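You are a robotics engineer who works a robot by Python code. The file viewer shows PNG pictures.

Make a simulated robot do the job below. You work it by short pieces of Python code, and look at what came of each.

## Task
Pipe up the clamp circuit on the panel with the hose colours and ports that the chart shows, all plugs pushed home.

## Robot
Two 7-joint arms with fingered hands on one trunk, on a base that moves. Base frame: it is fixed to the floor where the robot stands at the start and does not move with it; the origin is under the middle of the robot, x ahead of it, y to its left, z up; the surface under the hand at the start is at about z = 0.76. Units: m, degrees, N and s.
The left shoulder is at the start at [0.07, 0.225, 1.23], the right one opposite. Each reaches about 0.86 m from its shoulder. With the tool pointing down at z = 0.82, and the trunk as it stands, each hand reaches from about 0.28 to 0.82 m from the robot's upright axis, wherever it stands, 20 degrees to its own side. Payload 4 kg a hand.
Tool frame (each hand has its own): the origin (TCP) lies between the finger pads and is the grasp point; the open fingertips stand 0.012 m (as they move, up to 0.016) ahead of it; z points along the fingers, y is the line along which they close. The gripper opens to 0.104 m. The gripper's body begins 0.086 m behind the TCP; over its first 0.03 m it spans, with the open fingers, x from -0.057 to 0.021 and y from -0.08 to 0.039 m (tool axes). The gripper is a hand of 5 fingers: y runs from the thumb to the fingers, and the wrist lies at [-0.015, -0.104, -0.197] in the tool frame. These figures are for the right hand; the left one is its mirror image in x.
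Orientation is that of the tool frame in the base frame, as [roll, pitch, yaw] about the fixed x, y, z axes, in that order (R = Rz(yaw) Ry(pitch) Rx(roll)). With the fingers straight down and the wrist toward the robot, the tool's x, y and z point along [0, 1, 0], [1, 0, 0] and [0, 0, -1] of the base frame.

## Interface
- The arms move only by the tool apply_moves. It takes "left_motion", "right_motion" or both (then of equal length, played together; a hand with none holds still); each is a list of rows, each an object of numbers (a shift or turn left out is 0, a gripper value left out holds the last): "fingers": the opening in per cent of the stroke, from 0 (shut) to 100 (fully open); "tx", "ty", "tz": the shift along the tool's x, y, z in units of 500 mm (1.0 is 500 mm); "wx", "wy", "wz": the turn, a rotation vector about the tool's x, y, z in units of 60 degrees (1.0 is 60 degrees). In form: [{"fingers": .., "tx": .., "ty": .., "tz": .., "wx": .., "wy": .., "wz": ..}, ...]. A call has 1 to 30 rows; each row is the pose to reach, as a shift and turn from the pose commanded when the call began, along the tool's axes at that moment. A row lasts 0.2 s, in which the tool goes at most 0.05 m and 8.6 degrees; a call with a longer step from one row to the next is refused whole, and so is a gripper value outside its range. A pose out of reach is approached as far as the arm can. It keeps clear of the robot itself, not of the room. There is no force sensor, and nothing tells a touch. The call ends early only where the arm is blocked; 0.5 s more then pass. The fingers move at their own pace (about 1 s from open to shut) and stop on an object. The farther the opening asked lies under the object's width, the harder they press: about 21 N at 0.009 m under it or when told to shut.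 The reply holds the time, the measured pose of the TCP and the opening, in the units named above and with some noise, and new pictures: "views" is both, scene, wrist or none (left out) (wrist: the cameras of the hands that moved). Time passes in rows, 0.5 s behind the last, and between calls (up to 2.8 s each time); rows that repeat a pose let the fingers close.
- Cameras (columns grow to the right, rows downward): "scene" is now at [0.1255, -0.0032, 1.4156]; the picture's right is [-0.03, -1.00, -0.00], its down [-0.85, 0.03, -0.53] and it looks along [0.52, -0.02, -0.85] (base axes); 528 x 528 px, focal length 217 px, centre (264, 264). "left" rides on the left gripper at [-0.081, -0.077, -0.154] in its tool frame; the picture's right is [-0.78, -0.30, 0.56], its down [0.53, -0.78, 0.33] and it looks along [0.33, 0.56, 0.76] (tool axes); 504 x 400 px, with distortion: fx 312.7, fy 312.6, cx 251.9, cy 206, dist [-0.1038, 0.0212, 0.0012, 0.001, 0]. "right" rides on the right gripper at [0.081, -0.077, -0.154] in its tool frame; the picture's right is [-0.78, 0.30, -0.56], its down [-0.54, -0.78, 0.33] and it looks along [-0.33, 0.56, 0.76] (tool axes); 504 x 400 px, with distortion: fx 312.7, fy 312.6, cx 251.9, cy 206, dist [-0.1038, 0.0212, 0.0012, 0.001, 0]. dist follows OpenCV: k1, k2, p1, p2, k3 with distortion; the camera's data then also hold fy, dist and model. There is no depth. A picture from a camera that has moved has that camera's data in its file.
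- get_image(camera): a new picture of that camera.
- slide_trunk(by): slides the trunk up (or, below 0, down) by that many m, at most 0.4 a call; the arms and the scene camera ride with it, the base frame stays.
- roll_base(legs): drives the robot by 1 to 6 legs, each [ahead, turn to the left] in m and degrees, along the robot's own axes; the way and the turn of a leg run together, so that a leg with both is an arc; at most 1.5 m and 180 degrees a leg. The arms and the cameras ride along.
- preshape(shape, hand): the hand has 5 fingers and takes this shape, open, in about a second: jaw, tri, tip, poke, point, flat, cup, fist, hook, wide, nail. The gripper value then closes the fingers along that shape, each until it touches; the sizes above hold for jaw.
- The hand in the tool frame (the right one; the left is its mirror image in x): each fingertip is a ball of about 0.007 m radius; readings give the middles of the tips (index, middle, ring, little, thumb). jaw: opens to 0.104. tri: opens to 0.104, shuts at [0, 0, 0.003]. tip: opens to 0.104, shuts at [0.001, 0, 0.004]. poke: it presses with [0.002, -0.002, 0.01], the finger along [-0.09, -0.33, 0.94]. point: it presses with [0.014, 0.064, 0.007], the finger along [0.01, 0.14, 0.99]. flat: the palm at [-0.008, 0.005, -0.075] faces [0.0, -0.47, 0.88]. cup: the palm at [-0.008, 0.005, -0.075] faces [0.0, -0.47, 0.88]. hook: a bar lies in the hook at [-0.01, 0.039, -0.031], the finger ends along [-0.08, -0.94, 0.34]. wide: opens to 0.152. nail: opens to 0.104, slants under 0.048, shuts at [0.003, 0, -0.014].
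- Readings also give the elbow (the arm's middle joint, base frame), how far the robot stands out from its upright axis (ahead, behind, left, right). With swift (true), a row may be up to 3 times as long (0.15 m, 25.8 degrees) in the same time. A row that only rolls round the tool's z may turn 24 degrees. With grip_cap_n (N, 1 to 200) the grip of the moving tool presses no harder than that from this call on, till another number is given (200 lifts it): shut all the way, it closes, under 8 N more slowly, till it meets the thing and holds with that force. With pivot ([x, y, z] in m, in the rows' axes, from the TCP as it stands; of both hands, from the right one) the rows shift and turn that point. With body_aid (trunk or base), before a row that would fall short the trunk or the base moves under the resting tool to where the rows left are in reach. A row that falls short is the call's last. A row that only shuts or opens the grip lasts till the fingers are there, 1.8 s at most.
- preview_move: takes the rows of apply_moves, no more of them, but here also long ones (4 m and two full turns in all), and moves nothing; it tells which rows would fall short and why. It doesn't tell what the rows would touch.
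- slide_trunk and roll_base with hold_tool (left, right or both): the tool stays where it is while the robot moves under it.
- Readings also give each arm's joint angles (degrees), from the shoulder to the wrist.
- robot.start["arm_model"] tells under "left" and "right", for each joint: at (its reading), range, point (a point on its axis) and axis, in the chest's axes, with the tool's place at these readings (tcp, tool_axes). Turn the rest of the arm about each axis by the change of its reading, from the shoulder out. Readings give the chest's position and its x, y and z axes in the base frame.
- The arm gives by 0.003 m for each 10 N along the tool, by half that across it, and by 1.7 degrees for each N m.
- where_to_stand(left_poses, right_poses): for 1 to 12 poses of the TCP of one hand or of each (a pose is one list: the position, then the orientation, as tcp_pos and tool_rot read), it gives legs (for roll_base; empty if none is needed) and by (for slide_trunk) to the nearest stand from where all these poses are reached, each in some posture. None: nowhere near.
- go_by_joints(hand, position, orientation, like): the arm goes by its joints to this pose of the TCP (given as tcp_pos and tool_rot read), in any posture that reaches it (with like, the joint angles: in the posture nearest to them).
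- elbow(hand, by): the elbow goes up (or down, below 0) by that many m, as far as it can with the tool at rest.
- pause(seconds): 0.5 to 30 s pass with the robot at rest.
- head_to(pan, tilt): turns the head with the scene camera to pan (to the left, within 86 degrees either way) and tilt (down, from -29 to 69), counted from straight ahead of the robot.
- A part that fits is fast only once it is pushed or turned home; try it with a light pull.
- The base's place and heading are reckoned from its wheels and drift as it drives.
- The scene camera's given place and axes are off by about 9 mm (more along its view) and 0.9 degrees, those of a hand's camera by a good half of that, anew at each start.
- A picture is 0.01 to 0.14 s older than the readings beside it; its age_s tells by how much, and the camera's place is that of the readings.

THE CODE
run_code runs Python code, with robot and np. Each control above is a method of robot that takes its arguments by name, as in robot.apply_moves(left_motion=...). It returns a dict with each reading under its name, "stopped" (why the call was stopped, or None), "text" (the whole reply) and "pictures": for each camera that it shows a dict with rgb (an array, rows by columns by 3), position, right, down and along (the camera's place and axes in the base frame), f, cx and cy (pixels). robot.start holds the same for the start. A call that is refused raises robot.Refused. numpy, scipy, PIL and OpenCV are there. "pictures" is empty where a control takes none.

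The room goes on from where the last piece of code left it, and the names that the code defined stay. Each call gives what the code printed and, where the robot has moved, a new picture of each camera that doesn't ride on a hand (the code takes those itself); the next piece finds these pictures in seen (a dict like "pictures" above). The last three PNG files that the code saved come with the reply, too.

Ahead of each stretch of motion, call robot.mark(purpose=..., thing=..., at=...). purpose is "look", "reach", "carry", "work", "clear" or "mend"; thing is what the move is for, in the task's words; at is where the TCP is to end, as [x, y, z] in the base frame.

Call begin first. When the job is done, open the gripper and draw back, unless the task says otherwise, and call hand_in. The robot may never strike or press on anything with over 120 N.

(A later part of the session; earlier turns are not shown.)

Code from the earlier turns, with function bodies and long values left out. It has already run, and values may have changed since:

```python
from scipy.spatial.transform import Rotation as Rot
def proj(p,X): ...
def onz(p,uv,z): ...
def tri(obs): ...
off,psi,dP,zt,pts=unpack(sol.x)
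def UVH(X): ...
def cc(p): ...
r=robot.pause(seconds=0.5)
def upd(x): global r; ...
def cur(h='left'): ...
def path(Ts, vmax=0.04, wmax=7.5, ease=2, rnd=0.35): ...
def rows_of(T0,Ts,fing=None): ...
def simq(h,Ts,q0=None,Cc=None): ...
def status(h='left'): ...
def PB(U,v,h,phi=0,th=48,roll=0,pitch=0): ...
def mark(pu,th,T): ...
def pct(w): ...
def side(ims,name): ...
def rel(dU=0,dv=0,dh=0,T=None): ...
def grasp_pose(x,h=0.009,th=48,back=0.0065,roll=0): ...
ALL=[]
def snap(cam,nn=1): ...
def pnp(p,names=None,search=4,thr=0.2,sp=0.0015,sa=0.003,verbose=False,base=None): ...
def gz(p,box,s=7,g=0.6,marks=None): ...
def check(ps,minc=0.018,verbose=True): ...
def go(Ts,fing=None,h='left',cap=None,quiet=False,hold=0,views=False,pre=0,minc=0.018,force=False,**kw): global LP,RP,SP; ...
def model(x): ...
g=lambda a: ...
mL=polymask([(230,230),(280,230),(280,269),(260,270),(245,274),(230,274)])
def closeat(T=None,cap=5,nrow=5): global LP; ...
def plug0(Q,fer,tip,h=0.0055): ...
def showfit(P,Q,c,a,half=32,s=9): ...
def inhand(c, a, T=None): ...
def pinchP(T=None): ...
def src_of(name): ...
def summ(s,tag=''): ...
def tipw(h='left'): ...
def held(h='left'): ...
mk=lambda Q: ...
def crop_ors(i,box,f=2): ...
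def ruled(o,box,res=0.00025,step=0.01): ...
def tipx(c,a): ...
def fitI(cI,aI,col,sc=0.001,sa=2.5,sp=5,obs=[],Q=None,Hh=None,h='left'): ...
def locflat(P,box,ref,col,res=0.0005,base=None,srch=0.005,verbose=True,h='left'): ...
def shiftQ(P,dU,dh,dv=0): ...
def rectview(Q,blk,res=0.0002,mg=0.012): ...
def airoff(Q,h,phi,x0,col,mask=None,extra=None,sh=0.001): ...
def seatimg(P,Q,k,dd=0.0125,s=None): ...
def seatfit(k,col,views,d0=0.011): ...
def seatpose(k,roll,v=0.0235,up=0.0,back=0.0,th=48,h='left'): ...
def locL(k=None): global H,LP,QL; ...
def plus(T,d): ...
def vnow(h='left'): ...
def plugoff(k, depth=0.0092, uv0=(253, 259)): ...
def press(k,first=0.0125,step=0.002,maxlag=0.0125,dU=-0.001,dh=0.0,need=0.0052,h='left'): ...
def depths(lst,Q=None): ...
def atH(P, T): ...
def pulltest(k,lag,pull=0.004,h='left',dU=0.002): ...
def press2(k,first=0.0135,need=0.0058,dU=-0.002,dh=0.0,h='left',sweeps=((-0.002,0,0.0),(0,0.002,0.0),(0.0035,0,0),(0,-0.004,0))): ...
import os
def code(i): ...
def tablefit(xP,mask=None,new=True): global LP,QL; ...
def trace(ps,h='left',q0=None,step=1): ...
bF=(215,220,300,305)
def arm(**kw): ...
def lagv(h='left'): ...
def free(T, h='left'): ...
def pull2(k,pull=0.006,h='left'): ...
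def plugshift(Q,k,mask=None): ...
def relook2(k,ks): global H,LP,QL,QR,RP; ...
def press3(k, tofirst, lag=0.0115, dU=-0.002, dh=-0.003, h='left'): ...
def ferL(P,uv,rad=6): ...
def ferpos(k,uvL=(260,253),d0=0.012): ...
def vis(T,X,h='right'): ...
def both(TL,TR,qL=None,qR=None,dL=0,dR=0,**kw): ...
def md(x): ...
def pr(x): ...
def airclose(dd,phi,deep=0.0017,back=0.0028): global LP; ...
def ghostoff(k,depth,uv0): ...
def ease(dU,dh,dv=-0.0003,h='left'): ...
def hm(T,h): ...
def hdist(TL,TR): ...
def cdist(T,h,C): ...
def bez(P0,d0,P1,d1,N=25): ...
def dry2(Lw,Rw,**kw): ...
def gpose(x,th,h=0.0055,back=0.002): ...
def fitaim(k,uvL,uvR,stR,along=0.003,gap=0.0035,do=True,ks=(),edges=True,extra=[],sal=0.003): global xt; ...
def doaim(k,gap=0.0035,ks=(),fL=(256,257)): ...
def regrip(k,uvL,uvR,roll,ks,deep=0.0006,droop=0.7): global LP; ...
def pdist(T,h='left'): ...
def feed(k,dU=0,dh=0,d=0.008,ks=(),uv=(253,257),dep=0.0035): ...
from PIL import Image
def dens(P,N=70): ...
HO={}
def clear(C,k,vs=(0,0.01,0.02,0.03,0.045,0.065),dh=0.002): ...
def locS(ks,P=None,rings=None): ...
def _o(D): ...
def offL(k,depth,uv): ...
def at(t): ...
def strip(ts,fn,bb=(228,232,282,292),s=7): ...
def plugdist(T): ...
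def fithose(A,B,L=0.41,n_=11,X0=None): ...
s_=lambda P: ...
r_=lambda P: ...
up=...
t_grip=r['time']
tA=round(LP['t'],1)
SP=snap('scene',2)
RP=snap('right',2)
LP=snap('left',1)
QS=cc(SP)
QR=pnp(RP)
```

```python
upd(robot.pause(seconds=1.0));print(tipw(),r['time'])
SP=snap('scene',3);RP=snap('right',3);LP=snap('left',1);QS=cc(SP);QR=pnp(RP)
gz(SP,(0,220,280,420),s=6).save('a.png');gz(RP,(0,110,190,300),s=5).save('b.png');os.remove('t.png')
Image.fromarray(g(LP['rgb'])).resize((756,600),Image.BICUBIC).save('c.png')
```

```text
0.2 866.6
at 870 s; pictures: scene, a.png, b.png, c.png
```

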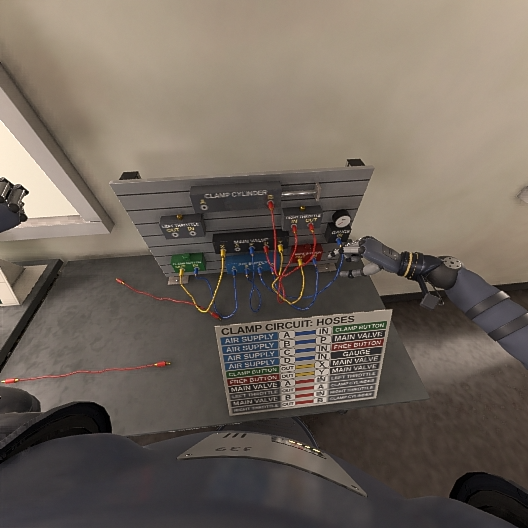

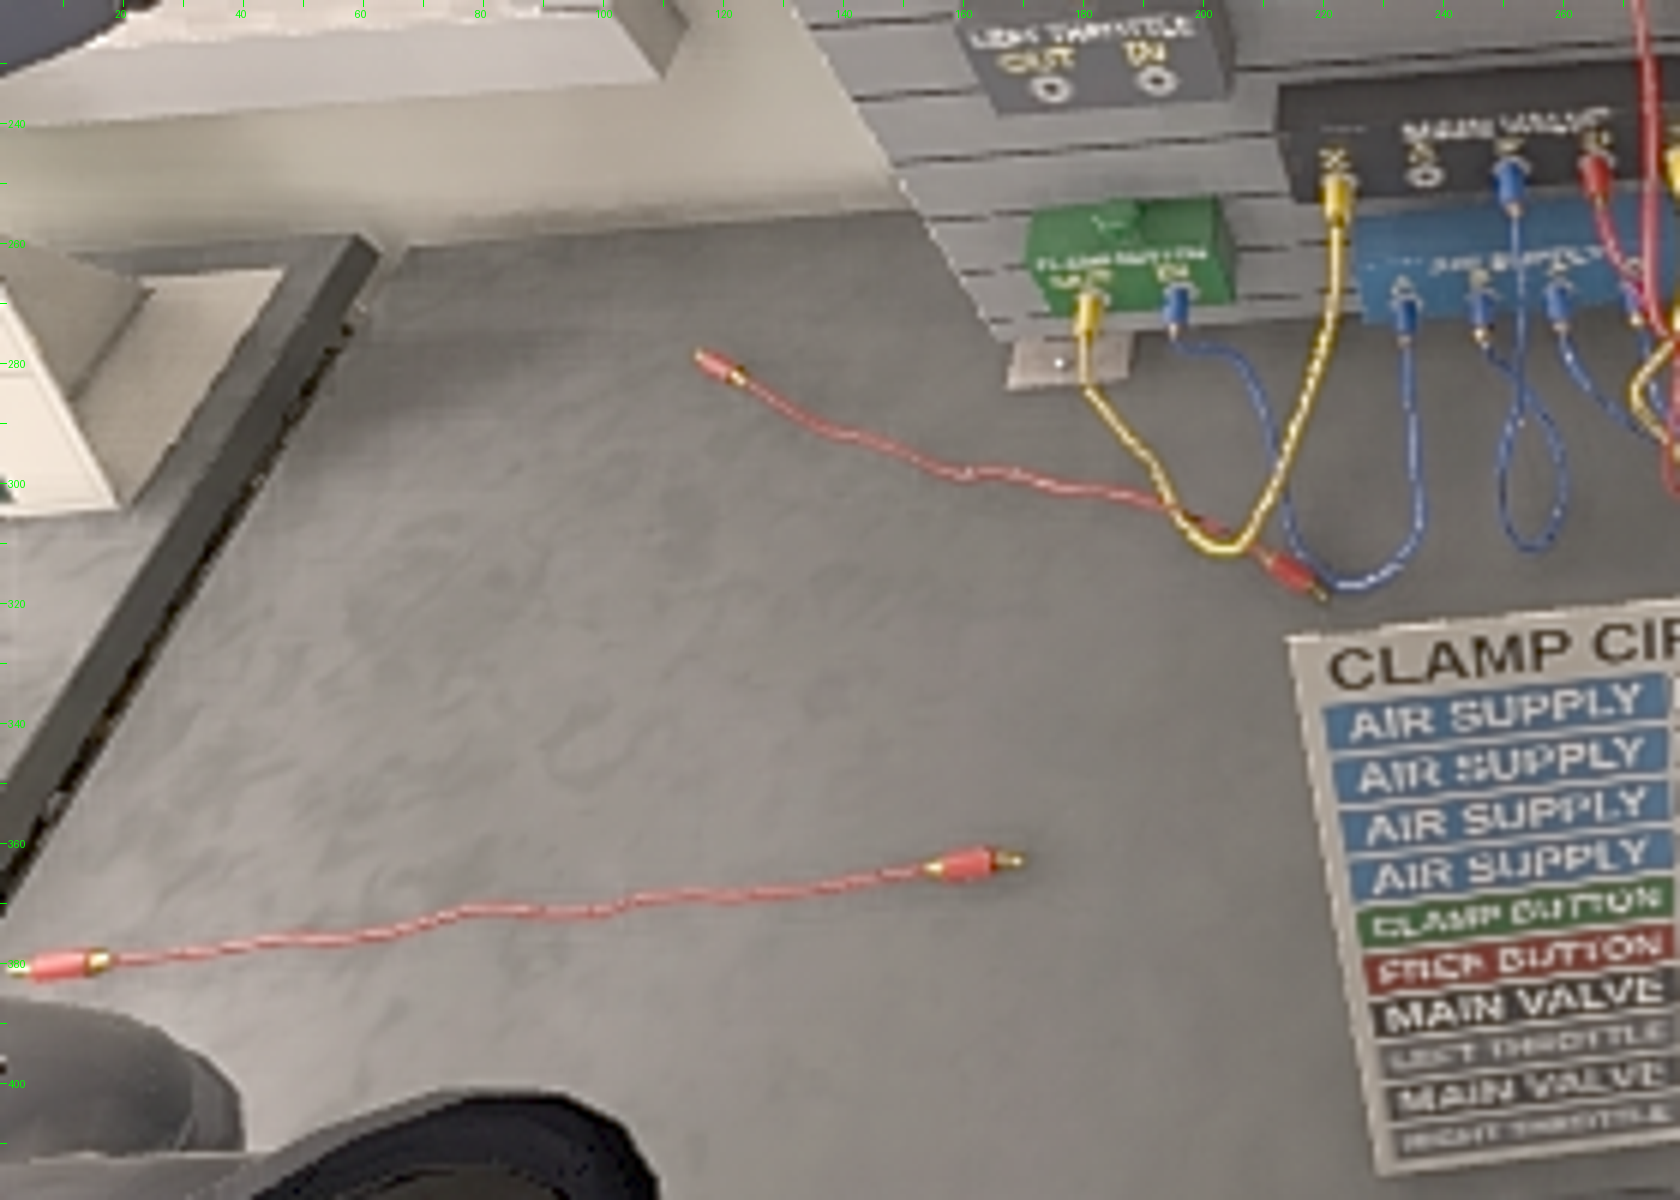

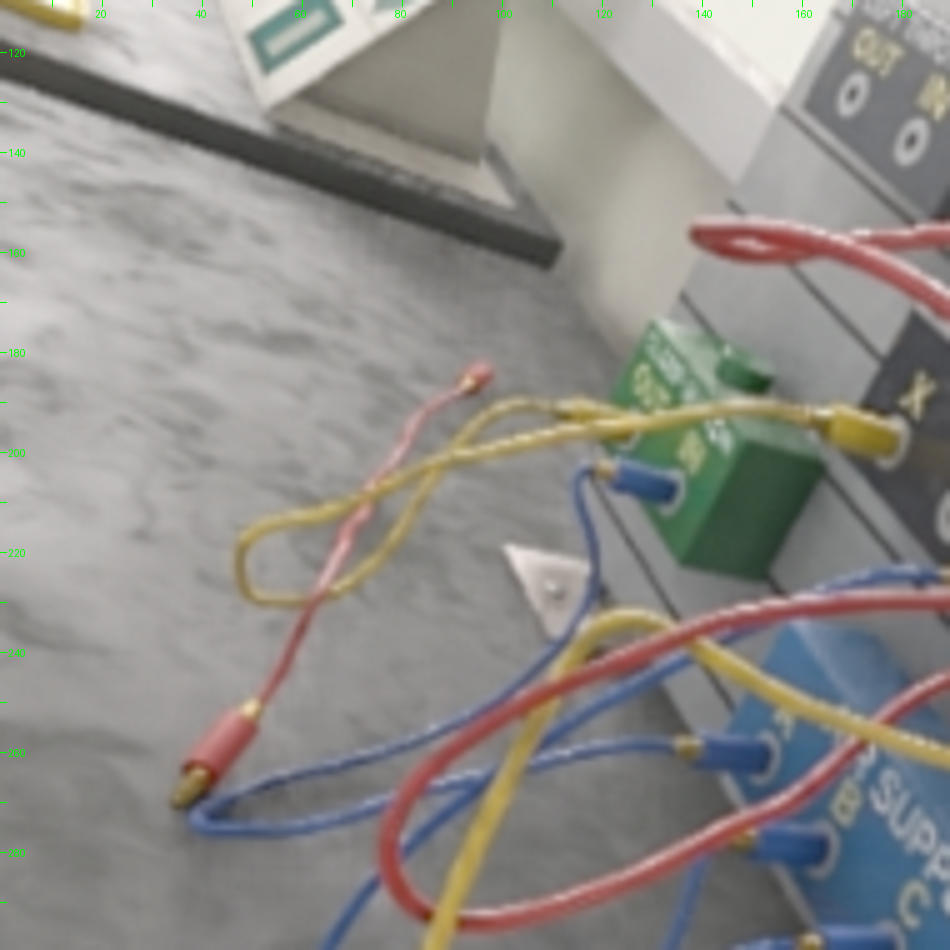

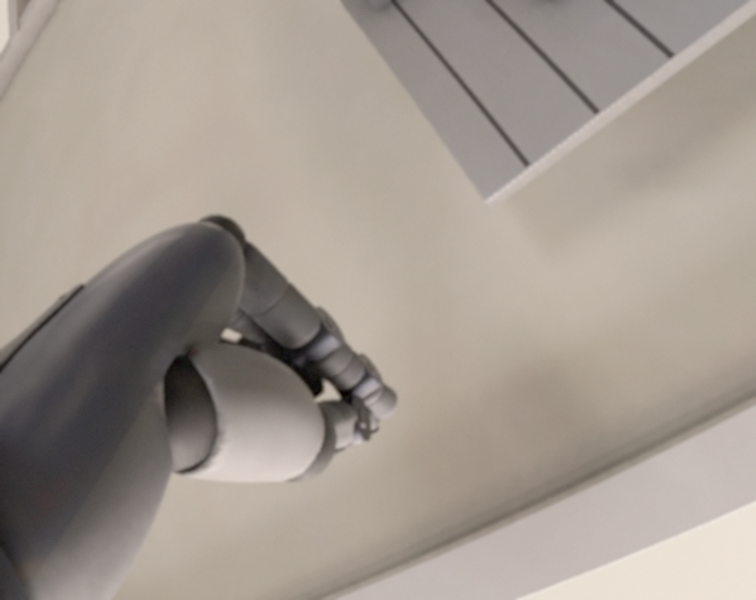

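```python
SP=snap('scene',6);RP=snap('right',6);QS=cc(SP);QR=pnp(RP)
gz(SP,(105,255,245,335),s=11).save('a.png');gz(RP,(20,170,180,290),s=8).save('b.png');os.remove('t.png')
```

```text
at 878 s; pictures: a.png, b.png
```

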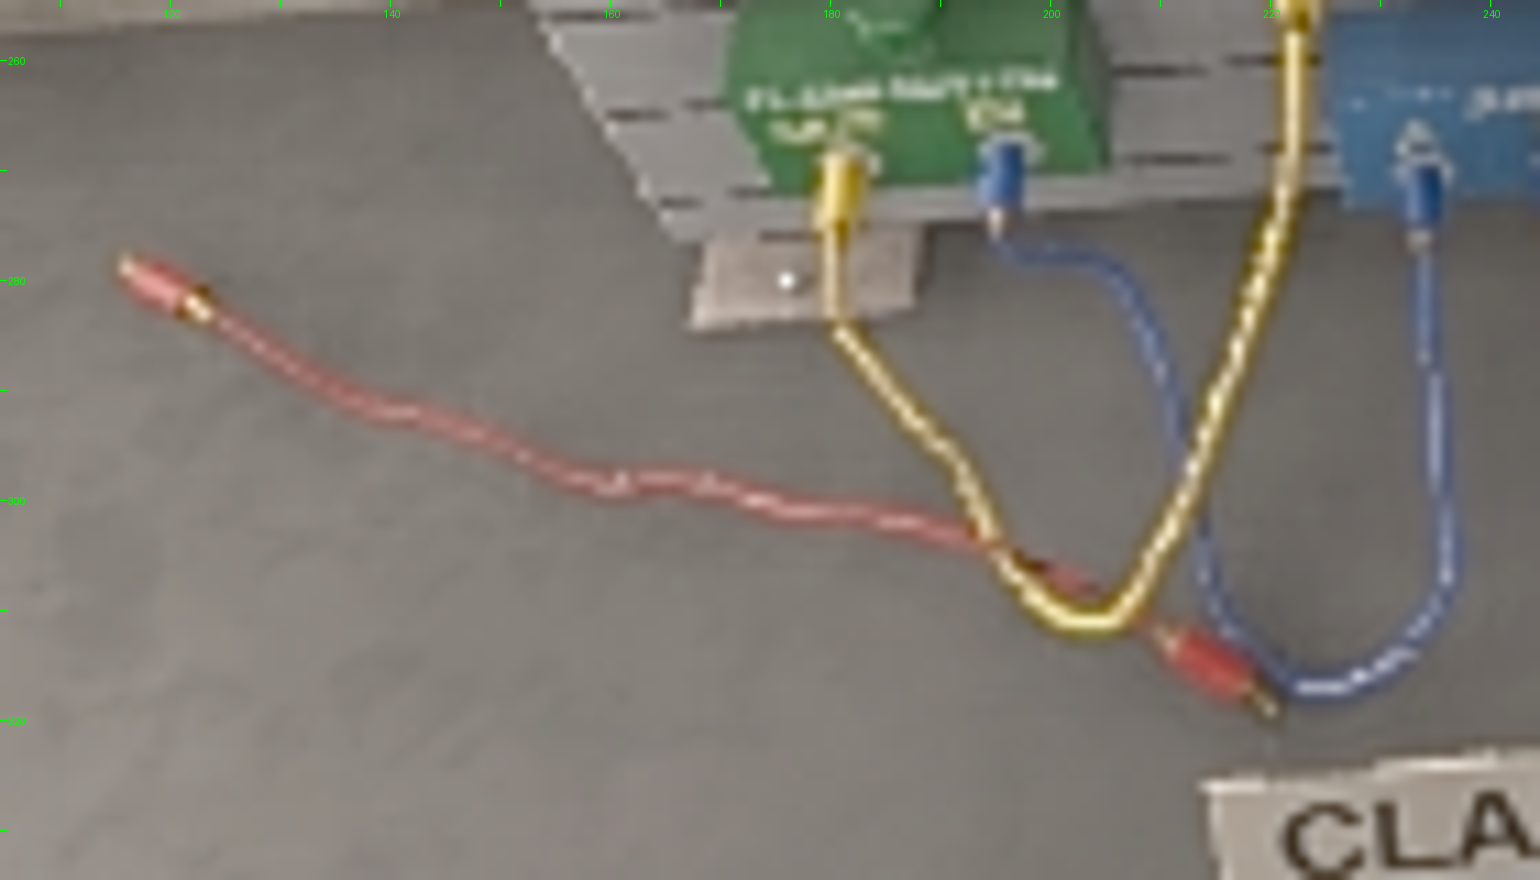

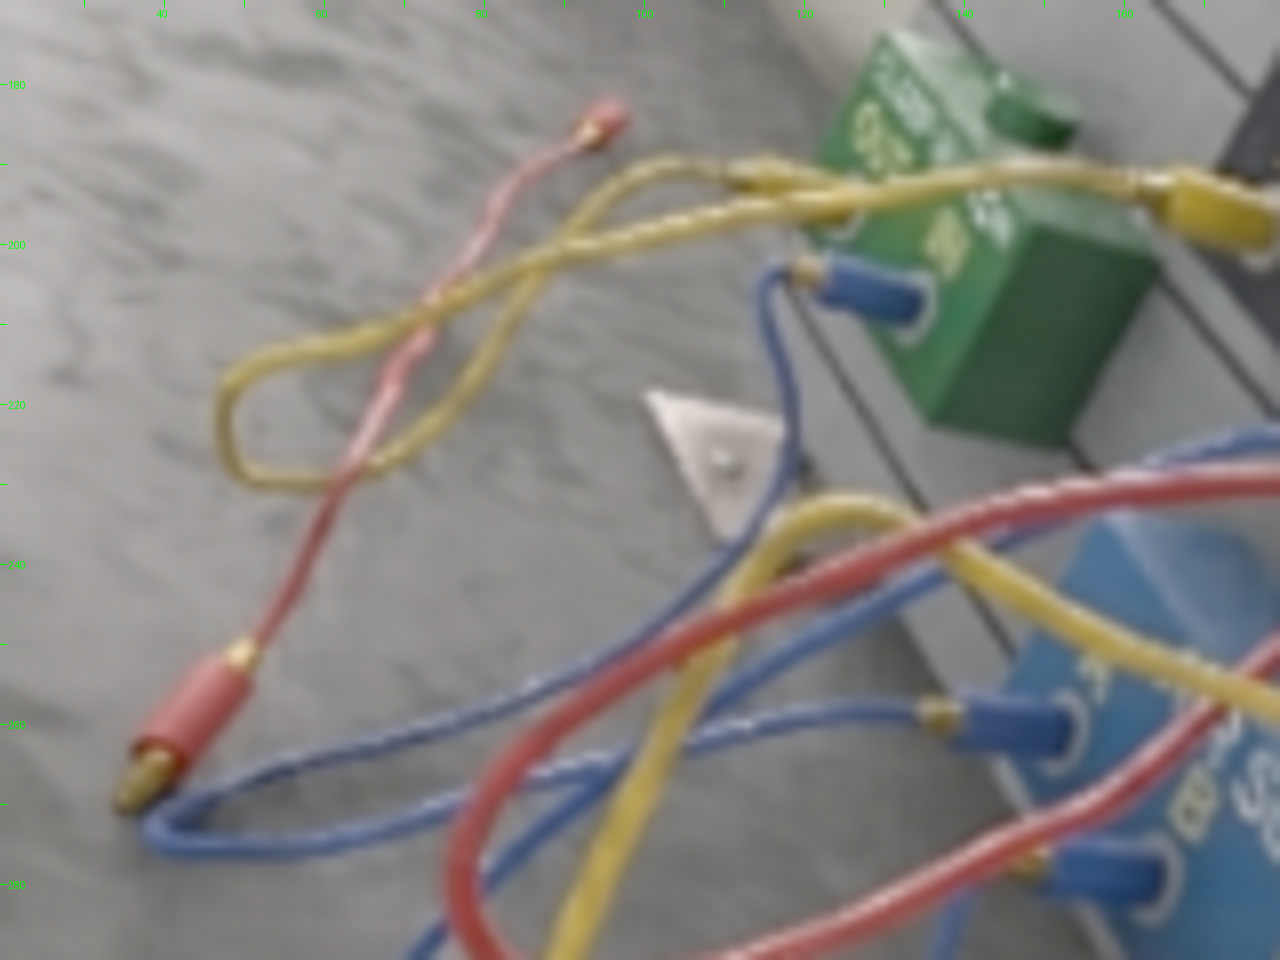

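```python
for nm,a_,b_ in [('N ferrule',(210.5,312.3),(49.7,251.2)),('N tip',(220.5,319.3),(35,270)),('F ferrule',(122.5,282.5),(93.3,186))]:
    X,e=tri([(QS,a_),(QR,b_)]);print(nm,np.round(UVH(X),3),np.round(e,4))
s_=lambda P:np.array(P)/11+[105,255]-0.5
r_=lambda P:np.array(P)/8+[20,170]-0.5
HO['KO']=fithose(s_([(835,240),(835,325),(900,410),(960,475),(1000,560),(1050,612),(1105,620),(1160,540),(1215,410),(1270,250),(1295,120),(1297,30)]),r_([(735,175),(670,165),(610,190),(540,280),(470,390),(380,465),(290,487),(240,470),(222,410),(260,362),(380,335),(520,265),(700,217),(900,187),(1050,170),(1150,190)]))
HO['red']=fithose(s_([(197,305),(290,370),(370,410),(440,420),(560,475),(620,485),(700,482),(790,512),(920,525),(1000,550),(1080,585),(1165,632)]),r_([(590,130),(520,180),(470,260),(420,340),(385,410),(340,490),(295,590),(243,655)]))
print([np.round(UVH(onz(QS,p,zt+0.0025)),3) for p in s_([(440,420),(620,485),(790,512),(920,525),(1000,550),(1080,585)])])
print(proj(QR,np.array([onz(QS,p,zt+0.0025) for p in s_([(440,420),(620,485),(790,512),(920,525),(1000,550),(1080,585)])])).round(1))
gz(RP,(44,212,82,244),s=26,g=0.8).save('a.png');os.remove('t.png')
```

```text
N ferrule [-0.167  0.129  0.016] [0.0005 0.0005]
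N tip [-0.133  0.151 -0.   ] [0.0011 0.0011]
F ferrule [-0.532 -0.046  0.007] [0.0008 0.0008]
30.3 [[-257, 31, 117], [-254, 60, 105], [-242, 72, 79], [-230, 86, 46], [-210, 115, 35], [-183, 144, 59], [-159, 147, 92], [-139, 130, 123], [-125, 117, 147], [-114, 100, 165], [-104, 80, 182], [-98, 58, 196]]
7.5 [[-532, -46, 8], [-505, -25, 4], [-475, -6, -2], [-442, 8, 0], [-407, 24, -2], [-373, 40, -3], [-338, 53, 15], [-305, 67, 19], [-273, 80, 27], [-242, 93, 36], [-212, 106, 34], [-187, 116, 21]]
[array([-0.434,  0.01 ,  0.002]), array([-0.365,  0.044,  0.002]), array([-0.303,  0.061,  0.002]), array([-0.258,  0.071,  0.002]), array([-0.229,  0.084,  0.002]), array([-0.2  ,  0.1  ,  0.002])]
[[ 80.3 199.2]
 [ 72.4 210.1]
 [ 70.1 222.8]
 [ 69.7 234. ]
 [ 66.  241.1]
 [ 60.  248.6]]
at 878 s; pictures: a.png
```

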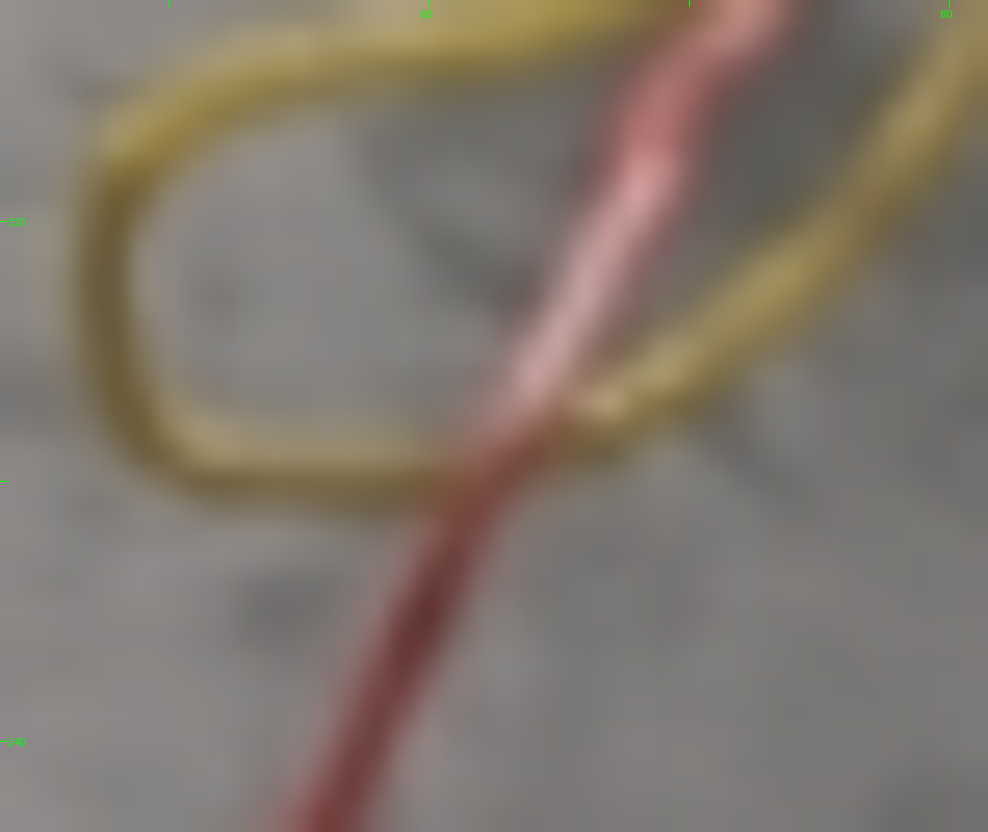

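```python
xP,L_=plug0(QS,(122.5,282.5),(115.3,278));print(xP,L_)
Tg=grasp_pose(xP,h=0.0064,back=0.0066,roll=3);Th=rel(0,0,0.042,Tg)
way=[PB(-0.48,0.06,0.36,24,48,0,26),PB(-0.525,0.0,0.17,42,48,1,6),Th]
ps=path([cur()]+way+[Tg],vmax=0.045,wmax=8);s=trace(ps,step=2);q0=s[-1][0];print([pdist(T)[1] for T in ps])
up=[rel(0.003,0.003,0.03,Tg),PB(-0.49,0.02,0.14,42,48,0,10),PB(-0.38,0.07,0.28,24,48,0,22),PB(-0.25,0.07,0.385,6,48,0,28),PB(-0.185,0.042,0.445,0,48,0,30)]
up2=[PB(-0.18,0.038,0.51,0,48,0,32),PB(-0.19,0.04,0.585,0,48,0,34)]
ov=[PB(-0.30,0.06,0.60,3,48,0,38),PB(-0.44,0.08,0.53,10,48,0,42)]
dn=[PB(-0.435,0.105,0.43,14,48,0,42),PB(-0.385,0.15,0.29,14,48,0,28),PB(-0.345,0.15,0.14,14,48,0,10),PB(-0.335,0.135,0.04,14,48,2,0),PB(-0.335,0.135,0.012,14,48,2,0)]
ps=path([Tg]+up+up2+ov+dn,vmax=0.046,wmax=8);s=trace(ps,q0=q0,step=2);print(len(ps),[pdist(T)[1] for T in ps])
```

```text
[-0.5482 -0.0566 54.3865] 0.045062324022974276
0 [-454   81  492] True [  35  128  -71  121 -100  -43  109] [ 33.4 100. ] 130
2 [-468   70  421] True [ 33 121 -73 120 -90 -36 102] [ 33.4 100. ] 131
4 [-486   52  337] True [ 31 111 -74 114 -76 -30  93] [ 33.4 100. ] 130
6 [-505   27  254] True [ 29  99 -73 104 -62 -26  86] [ 33.4 100. ] 127
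8 [-524    0  172] True [ 28  87 -71  89 -51 -21  80] [ 33.4 100. ] 122
10 [-536  -34   92] True [ 29  71 -70  70 -48 -17  81] [32.9 37.9] 115
12 [-543  -52   21] True [ 27  56 -61  47 -72 -12 101] [29.9 34.3] 105
[223, 209, 192, 183, 181, 184, 184, 175, 167, 166, 164, 167, 168, 168]
0 [-540  -50   21] True [ 24  56 -57  48 -71 -11  96] [29.9 34.7] 102
2 [-517  -18   84] True [ 21  71 -63  74 -46 -22  74] [32.9 38.5] 114
4 [-478   23  153] True [ 18  84 -65  97 -47 -32  70] [ 31.2 100. ] 122
6 [-426   49  221] True [ 17  94 -65 113 -51 -38  67] [ 28. 100.] 126
8 [-369   68  287] True [ 18 101 -64 125 -54 -39  62] [25.3 13.9] 126
10 [-300   70  344] True [ 21 102 -57 133 -50 -33  54] [22.5 14.2] 119
12 [-232   61  402] True [ 19  99 -42 136 -31 -25  36] [20.6 13.2] 107
14 [-185   41  473] True [ 13  84 -13 135  26 -26 -22] [22.1 19.5] 84
16 [-192   40  561] True [ 34  85 -16 134  51 -32 -39] [ 28.6 100. ] 78
18 [-269   54  594] True [ 45 112 -35 131  44  -6 -22] [ 33.4 100. ] 98
20 [-354   68  573] True [ 61 120 -60 128  39   7 -24] [ 33.4 100. ] 100
22 [-427   81  525] True [ 74 124 -81 124  37  16 -33] [ 33.4 100. ] 100
24 [-433  103  440] True [  93  126 -108  126   38   14  -50] [ 33.4 100. ] 96
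26 [-409  128  357] True [ 102  129 -125  128   38   11  -58] [ 28.9 100. ] 96
28 [-381  148  275] True [ 110  130 -141  127   38    6  -62] [23.8 51.7] 96
30 [-358  150  188] False [ 120  130 -145  122   39    1  -64] [25.9 49.1] 89
32 [-341  144  101] False [ 126  128 -145  117   40    0  -62] [30.  48.4] 84
34 [-335  136   27] False [ 129  127 -145  111   41    4  -61] [33.4 48. ] 83
36 [165, 158, 146, 139, 129, 121, 115, 106, 98, 82, 67, 62, 71, 58, 58, 92, 135, 171, 195, 215, 231, 237, 232, 214, 195, 182, 176, 176, 175, 167, 154, 149, 143, 137, 133, 133]
at 878 s; pictures: none, as the robot has not moved
```

```python
import itertools
best_=[]
for ph,pt,ph2,pt2 in itertools.product((0,10,20),(25,38,50),(15,28),(42,55)):
    up=[rel(0.003,0.003,0.03,Tg),PB(-0.49,0.02,0.14,44,48,0,10),PB(-0.38,0.065,0.28,24+ph/2,48,0,22),PB(-0.25,0.068,0.385,6+ph,48,0,pt*0.85),PB(-0.185,0.045,0.445,ph,48,0,pt)]
    up2=[PB(-0.18,0.04,0.51,ph,48,0,pt),PB(-0.19,0.042,0.585,ph,48,0,pt)]
    ov=[PB(-0.30,0.055,0.60,(ph+ph2)/2+3,48,0,(pt+pt2)/2+3),PB(-0.44,0.08,0.53,ph2,48,0,pt2)]
    dn=[PB(-0.435,0.105,0.43,ph2,48,0,pt2-5),PB(-0.385,0.15,0.29,(ph2+14)/2,48,0,28),PB(-0.345,0.15,0.14,14,48,0,10),PB(-0.335,0.135,0.04,14,48,2,0),PB(-0.335,0.135,0.012,14,48,2,0)]
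    ps=path([Tg]+up+up2+ov+dn,vmax=0.046,wmax=8);s=simq('left',ps,q0);Qs=np.array([x[0] for x in s])
    if all(x[1] for x in s): best_.append((ph,pt,ph2,pt2,round(Qs[3:,5].max()),round(Qs[:,3].max()),round(np.abs(np.diff(Qs,axis=0)).max()),np.round(Qs[-1]).astype(int).tolist(),min(pdist(T)[1] for T in ps),len(ps)))
for b in best_: print(b)
```

```text
(0, 25, 28, 55, -12, 138, 24, [63, 64, -144, 92, -75, -50, 101], 56, 36)
(0, 38, 28, 55, -24, 139, 23, [63, 64, -144, 92, -75, -50, 101], 58, 36)
(0, 50, 15, 55, -15, 137, 26, [63, 64, -144, 92, -75, -50, 101], 58, 36)
(0, 50, 28, 55, -24, 139, 19, [47, 69, -121, 92, -81, -42, 99], 58, 36)
(10, 25, 28, 55, -26, 140, 23, [63, 64, -144, 92, -75, -50, 101], 57, 36)
(10, 38, 28, 55, -29, 141, 19, [60, 65, -139, 92, -77, -48, 101], 57, 36)
(10, 50, 15, 55, -15, 140, 27, [63, 64, -144, 92, -75, -50, 101], 56, 36)
(10, 50, 28, 55, -29, 141, 19, [49, 69, -123, 92, -81, -42, 99], 56, 36)
(20, 25, 28, 55, -29, 142, 22, [63, 64, -143, 92, -75, -50, 101], 53, 36)
at 878 s; pictures: none, as the robot has not moved
```

```python
mark('mend','red hose, take it by its free plug',Tg)
go([free(T) for T in way],fing=pct(0.022),views=True,cap=5,vmax=0.045,wmax=8)
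x1,i1=tablefit(xP)
side([i1,Image.fromarray(g(LP['rgb'])).resize((756,600))],'a.png')
```

```text
t 881.2 left UVH [-538.6  -54.2   48.3] q [ 28  61 -64  56 -50 -13  82] sw 108 clr [31.2 35.8] grip 0.0196 hs 0.537 
   err [ 1.7 -1.8 -2. ] tips [ -0.5  18.8   4.4  -0.2 -18.3   2.8]
fit [-0.5474 -0.0575 56.4294] sd [0.0002 0.0002 0.5636] rms 0.16 inhand [  6.7  -2.6 -40.7]
at 881 s; pictures: scene, a.png
```

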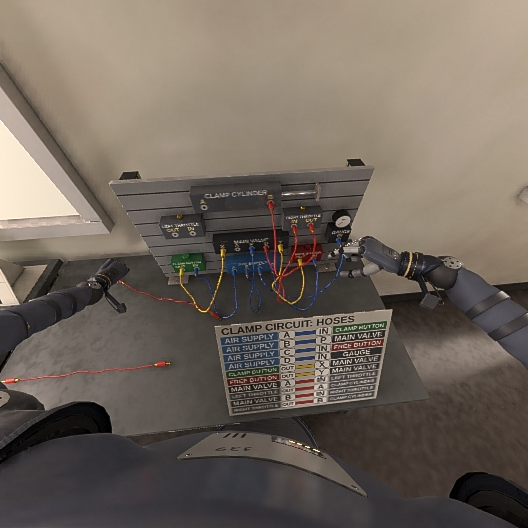

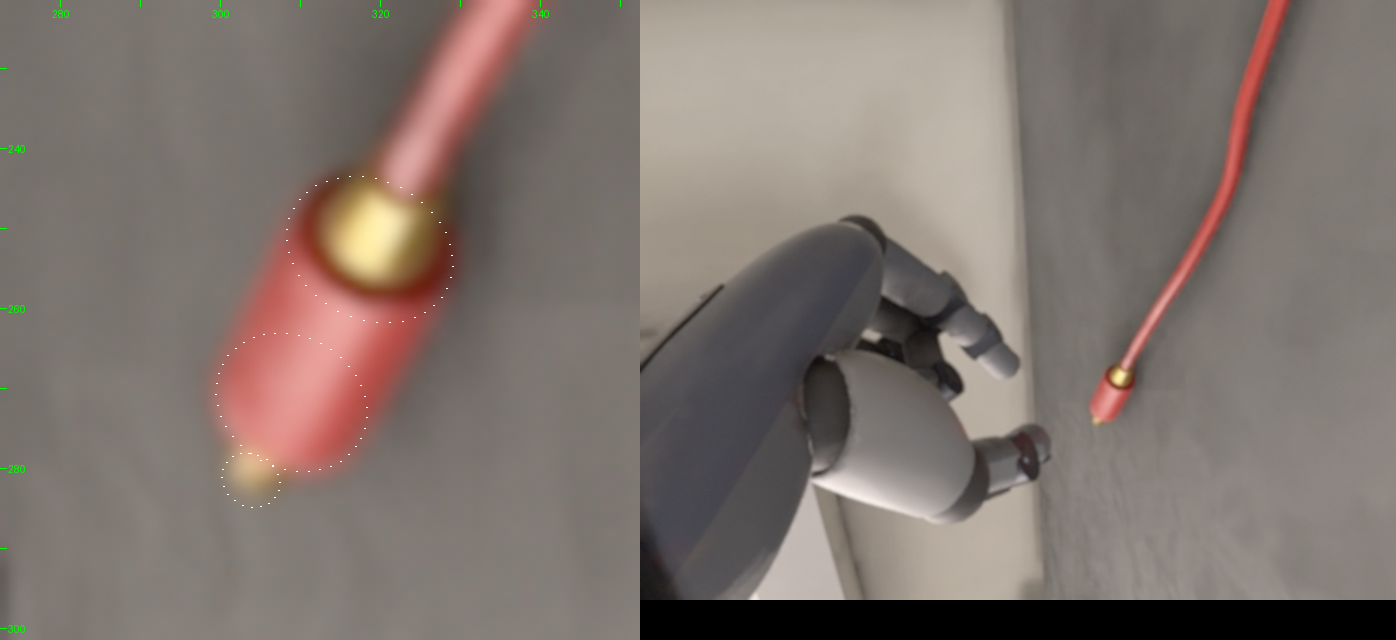

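```python
Tg=grasp_pose(x1,h=0.0062,back=0.0066,roll=3)
go([free(rel(0,0,0.02,Tg)),free(Tg)],views=True,vmax=0.015,minc=0.012)
LP=snap('left',2);QL=cc(LP);c,a,d=model(x1);print(inhand(c,a),ferL(LP,(255,260),7),np.round(lagv()*1000,1))
showfit(LP,QL,c,a,half=45,s=7).save('a.png')
ph,pt,ph2,pt2=2,50,28,55
def mkpath(T0):
    up=[rel(0.003,0.003,0.03,T0),PB(-0.49,0.02,0.14,44,48,0,12),PB(-0.38,0.065,0.28,24+ph/2,48,0,26),PB(-0.25,0.068,0.385,6+ph,48,0,pt*0.85),PB(-0.188,0.047,0.44,ph,48,0,pt)]
    up2=[PB(-0.182,0.043,0.51,ph,48,0,pt),PB(-0.187,0.043,0.595,ph,48,0,pt)]
    ov=[PB(-0.30,0.055,0.605,(ph+ph2)/2+3,48,0,(pt+pt2)/2+3),PB(-0.44,0.08,0.53,ph2,48,0,pt2)]
    dn=[PB(-0.435,0.105,0.43,ph2,48,0,pt2-5),PB(-0.385,0.15,0.29,(ph2+14)/2,48,0,28),PB(-0.345,0.15,0.14,14,48,0,10),PB(-0.335,0.135,0.04,14,48,2,0),PB(-0.335,0.135,0.012,14,48,2,0)]
    return up,up2,ov,dn
up,up2,ov,dn=mkpath(cur());ps=path([cur()]+up+up2+ov+dn,vmax=0.046,wmax=8);s=trace(ps,step=3)
print(robot.preview_move(left_motion=rows_of(cur(),[ps[int(i)] for i in np.linspace(0,len(ps)-1,30)]))['text'][:300])
```

```text
t 882.7 left UVH [-540.2  -54.9    9.7] q [ 27  52 -59  43 -70 -11  97] sw 102 clr [28.7 32.6] grip 0.0196 hs 0.536 
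   err [0.3 1.8 2.7] tips [ -0.5  18.8   4.4   1.1 -17.9   3.3]
[ 4.5 -2.4 -2.4] [255.5858 261.3326] [-1.5  1.1 -3.6]
0 [-538  -52   24] True [ 26  57 -61  50 -54 -14  83] [30.  34.3] 104
3 [-498    5  121] True [ 22  78 -68  88 -43 -32  69] [32.3 39. ] 119
6 [-423   47  225] True [ 20  92 -69 113 -51 -42  64] [ 27.5 100. ] 125
9 [-331   66  320] True [ 22  98 -66 129 -59 -45  55] [22.8 14.4] 121
12 [-227   60  406] True [ 27  92 -58 135 -58 -39  40] [18.6 13.9] 106
15 [-184   43  526] True [ 42  88 -47 138 -22 -29  11] [22.1 17.3] 90
18 [-269   52  601] True [ 51 104 -46 140 -14 -31  15] [ 29.9 100. ] 95
21 [-393   72  555] True [ 66 118 -76 137 -47 -31  41] [ 33.3 100. ] 103
24 [-433  103  442] True [  69  119 -102  134  -71  -40   56] [ 32.4 100. ] 113
27 [-395  140  318] True [  64  113 -115  133  -76  -42   63] [25.1 21.8] 126
30 [-358  150  189] True [  61   97 -123  122  -76  -40   72] [20.9 21.4] 137
33 [-337  138   57] True [  57   76 -128  101  -78  -41   92] [22.9 18.5] 147
every row is in reach
left fingertips at the last pose, as now bent (base frame): [[0.512, -0.042, 0.77], [0.478, -0.022, 0.81], [0.482, -0.017, 0.828], [0.485, -0.015, 0.841], [0.509, -0.006, 0.77]]
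at 883 s; pictures: scene, a.png
```

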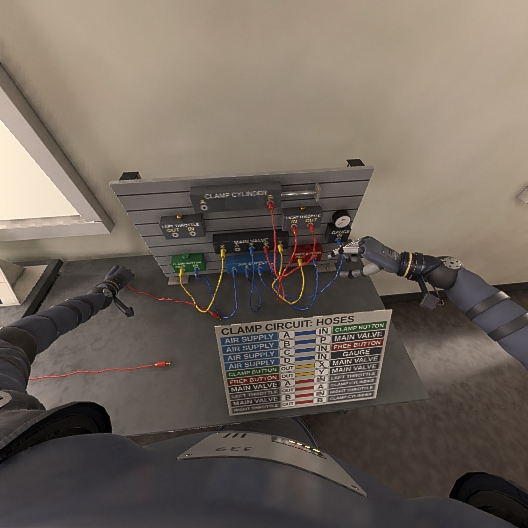

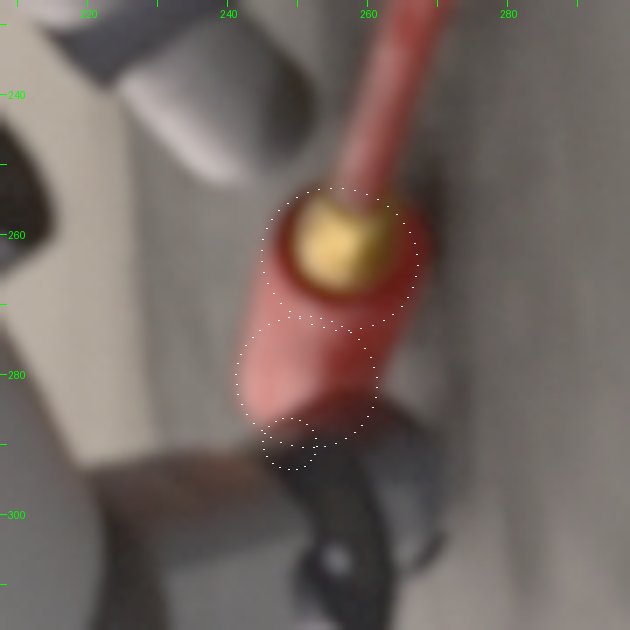

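```python
def gorows(ps,h='left',views=False,cap=None):
    global LP
    T0=cur(h);ex={} if cap is None else dict(grip_cap_n=cap)
    if views: ex['views']='wrist'
    upd(arm(**{h+'_motion':rows_of(T0,ps)},**ex))
    if views: LP=dict(r['pictures'][h],cam=h,t=r['time']);ALL.append(LP)
    return not r['stopped']
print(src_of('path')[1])
closeat(plus(rel(0,0,-0.0008),-cur()[:3,1]*0.0009),cap=9,nrow=5);t_grip=r['time'];fL=ferL(LP,(254,258),7);print(tipw(),np.round(lagv()*1000,1),fL)
gz(LP,bF,s=7).save('a.png');os.remove('t.png')
up,up2,ov,dn=mkpath(cur())
def resample(ps,speeds):
    # ps: dense poses; speeds: step per row as a function of pose
    out=[];acc=0
    for A,B in zip(ps[:-1],ps[1:]):
        dl=np.linalg.norm(B[:3,3]-A[:3,3]);da=np.degrees(Rot.from_matrix(B[:3,:3]@A[:3,:3].T).magnitude());acc+=max(dl/speeds(B,len(out)),da/7.6)
        if acc>=1: out.append(B);acc=0
    if out[-1] is not ps[-1]: out.append(ps[-1])
    return out
D1=path([cur()]+up+up2,vmax=0.002,wmax=0.4,ease=0)
R1=resample([cur()]+D1,lambda T,i:0.016 if i==0 else (0.03 if i==1 else (0.024 if 0.43<UVH(T[:3,3])[2]<0.51 else (0.032 if UVH(T[:3,3])[2]>0.39 else 0.045))))
print(len(R1),[tuple(np.round(UVH(T[:3,3])*1000).astype(int)) for T in R1]);summ(simq('left',R1))
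```

```text
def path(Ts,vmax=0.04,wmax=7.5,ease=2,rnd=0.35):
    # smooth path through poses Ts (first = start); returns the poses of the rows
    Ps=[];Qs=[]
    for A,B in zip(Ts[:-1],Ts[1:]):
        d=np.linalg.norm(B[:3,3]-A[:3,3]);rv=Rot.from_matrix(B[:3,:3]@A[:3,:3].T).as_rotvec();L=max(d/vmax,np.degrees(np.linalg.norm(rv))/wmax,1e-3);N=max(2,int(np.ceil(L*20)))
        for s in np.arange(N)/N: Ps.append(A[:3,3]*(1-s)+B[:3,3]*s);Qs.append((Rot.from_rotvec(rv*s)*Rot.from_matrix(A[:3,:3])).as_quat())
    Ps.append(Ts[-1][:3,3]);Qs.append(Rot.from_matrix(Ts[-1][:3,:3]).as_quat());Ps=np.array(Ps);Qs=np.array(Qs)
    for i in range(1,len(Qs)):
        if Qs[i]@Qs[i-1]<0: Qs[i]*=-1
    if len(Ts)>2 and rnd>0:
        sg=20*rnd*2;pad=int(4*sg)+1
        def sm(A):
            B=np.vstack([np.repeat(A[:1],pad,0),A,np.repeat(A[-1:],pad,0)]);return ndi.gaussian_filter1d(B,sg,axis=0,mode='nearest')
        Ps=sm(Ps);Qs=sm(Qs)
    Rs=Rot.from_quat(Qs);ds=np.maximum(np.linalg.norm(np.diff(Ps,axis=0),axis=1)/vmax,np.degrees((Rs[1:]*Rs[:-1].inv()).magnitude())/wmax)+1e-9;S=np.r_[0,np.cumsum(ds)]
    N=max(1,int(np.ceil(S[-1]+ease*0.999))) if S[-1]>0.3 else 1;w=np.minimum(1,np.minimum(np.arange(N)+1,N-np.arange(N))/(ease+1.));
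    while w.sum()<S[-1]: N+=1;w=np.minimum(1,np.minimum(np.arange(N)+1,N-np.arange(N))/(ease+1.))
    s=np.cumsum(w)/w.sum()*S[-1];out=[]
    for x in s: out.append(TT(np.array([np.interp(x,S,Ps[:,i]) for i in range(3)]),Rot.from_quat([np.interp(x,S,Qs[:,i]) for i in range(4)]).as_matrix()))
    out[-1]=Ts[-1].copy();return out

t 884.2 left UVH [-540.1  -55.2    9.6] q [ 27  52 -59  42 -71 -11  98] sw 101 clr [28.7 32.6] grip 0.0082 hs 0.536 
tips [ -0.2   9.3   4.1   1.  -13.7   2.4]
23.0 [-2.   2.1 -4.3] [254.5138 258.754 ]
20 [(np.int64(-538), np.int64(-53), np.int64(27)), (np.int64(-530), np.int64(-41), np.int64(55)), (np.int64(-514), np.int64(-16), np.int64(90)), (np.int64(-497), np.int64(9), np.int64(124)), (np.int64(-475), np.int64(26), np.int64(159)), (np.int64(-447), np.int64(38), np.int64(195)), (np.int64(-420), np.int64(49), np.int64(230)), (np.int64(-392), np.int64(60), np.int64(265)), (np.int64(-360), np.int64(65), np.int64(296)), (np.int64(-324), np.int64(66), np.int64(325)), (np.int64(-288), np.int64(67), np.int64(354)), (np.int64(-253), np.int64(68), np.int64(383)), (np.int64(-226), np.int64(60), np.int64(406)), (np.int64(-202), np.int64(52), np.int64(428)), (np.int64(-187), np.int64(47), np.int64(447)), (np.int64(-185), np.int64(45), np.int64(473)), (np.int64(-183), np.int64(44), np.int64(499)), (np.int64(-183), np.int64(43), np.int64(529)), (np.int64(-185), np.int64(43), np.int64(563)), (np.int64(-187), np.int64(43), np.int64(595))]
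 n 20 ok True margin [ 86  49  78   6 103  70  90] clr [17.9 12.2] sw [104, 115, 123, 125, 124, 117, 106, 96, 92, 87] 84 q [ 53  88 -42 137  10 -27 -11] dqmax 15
at 884 s; pictures: scene, a.png
```

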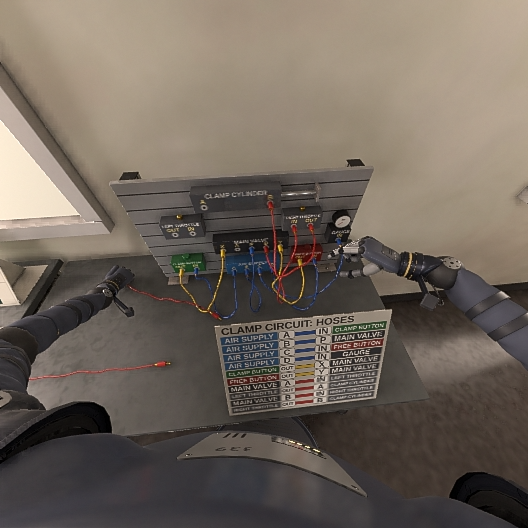

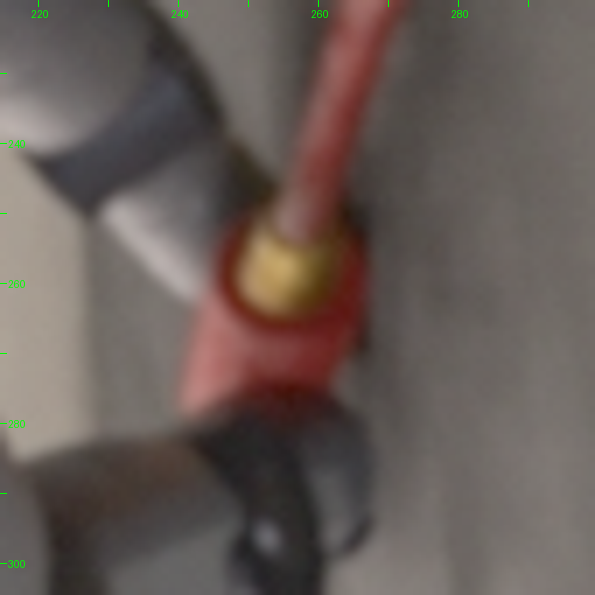

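```python
mark('mend','red hose, lift it out of the yellow loop and lay it down',dn[-1])
R1f=[free(T) for T in R1];assert check(R1f,0.018,verbose=False)
upd(arm(left_motion=rows_of(cur(),R1f),views='scene'));Stop=dict(r['pictures']['scene'],cam='scene');print(r['time']-t_grip,tipw(),r['stopped']);status()
if held():
    go([free(T) for T in ov+dn],views=True,vmax=0.046,wmax=8);print(tipw(),ferL(LP,(257,257),9),r['time']-t_grip)
gz(Stop,(130,180,260,340),s=6).save('a.png');os.remove('t.png')
```

```text
4.699999999999932 23.5 None
t 888.9 left UVH [-186.3   42.6  597.8] q [ 51  88 -39 137  12 -28 -12] sw 83 clr [ 27.5 100. ] grip 0.0077 hs 0.536 
t 894.1 left UVH [-329.6  131.    11.5] q [  47   69 -120   92  -80  -41   98] sw 148 clr [24.4 17.5] grip 0.0069 hs 0.537 
   err [ 1.8 -5.1 -1.3] tips [ -0.2   9.3   4.1   1.  -12.7   2.1]
22.0 [260.9079 257.7433] 9.899999999999977
at 894 s; pictures: scene, a.png
```

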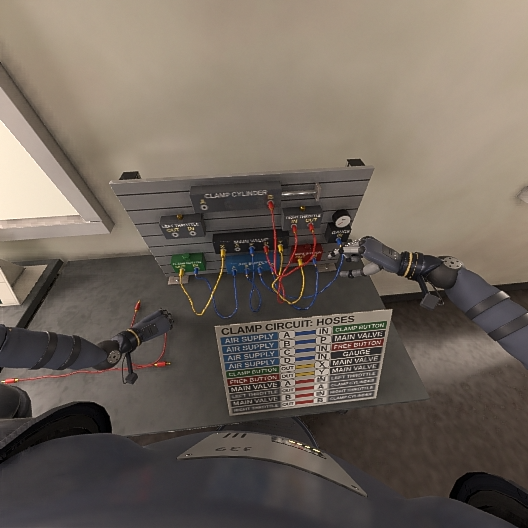

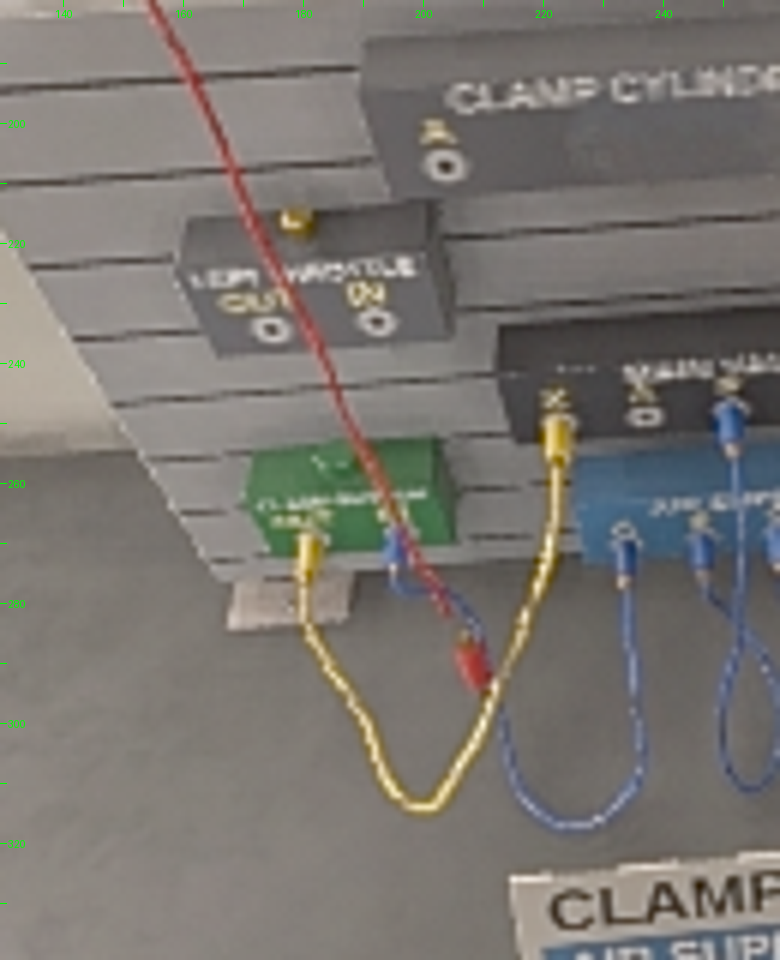

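```python
T=rel(0,0,-0.0032);mark('mend','red plug, set it down and take it deeper',T)
T0=cur();upd(arm(left_motion=rows_of(T0,[T,T,T],[0,pct(0.021),pct(0.021)]),views='wrist',grip_cap_n=5));status()
LP=snap('left',2);QL=cc(LP)
P_=UVH(pinchP(cur()));x0=np.r_[P_[:2]+np.array([-np.sin(np.radians(14)),-np.cos(np.radians(14))])*0.004,14.]
x1,i1=tablefit(x0,mask=mL,new=False);print(ferL(LP,(256,260),9),np.round(lagv()*1000,1),r['left_fingertips'][0],r['left_fingertips'][4])
side([i1,Image.fromarray(g(LP['rgb'])).resize((756,600))],'a.png')
```

```text
t 896.2 left UVH [-330.   133.5    9.1] q [  47   69 -120   92  -80  -42   98] sw 148 clr [24.3 17.6] grip 0.0188 hs 0.537 
fit [-0.3278  0.1248 14.8333] sd [0.0002 0.0007 1.0974] rms 0.17 inhand [ 4.4  4.9 -1.6]
[253.0212 248.2353] [-1.2  1.1 -1.3] [0.0, 0.0177, 0.0043] [0.0008, -0.0191, 0.0041]
at 896 s; pictures: scene, a.png
```

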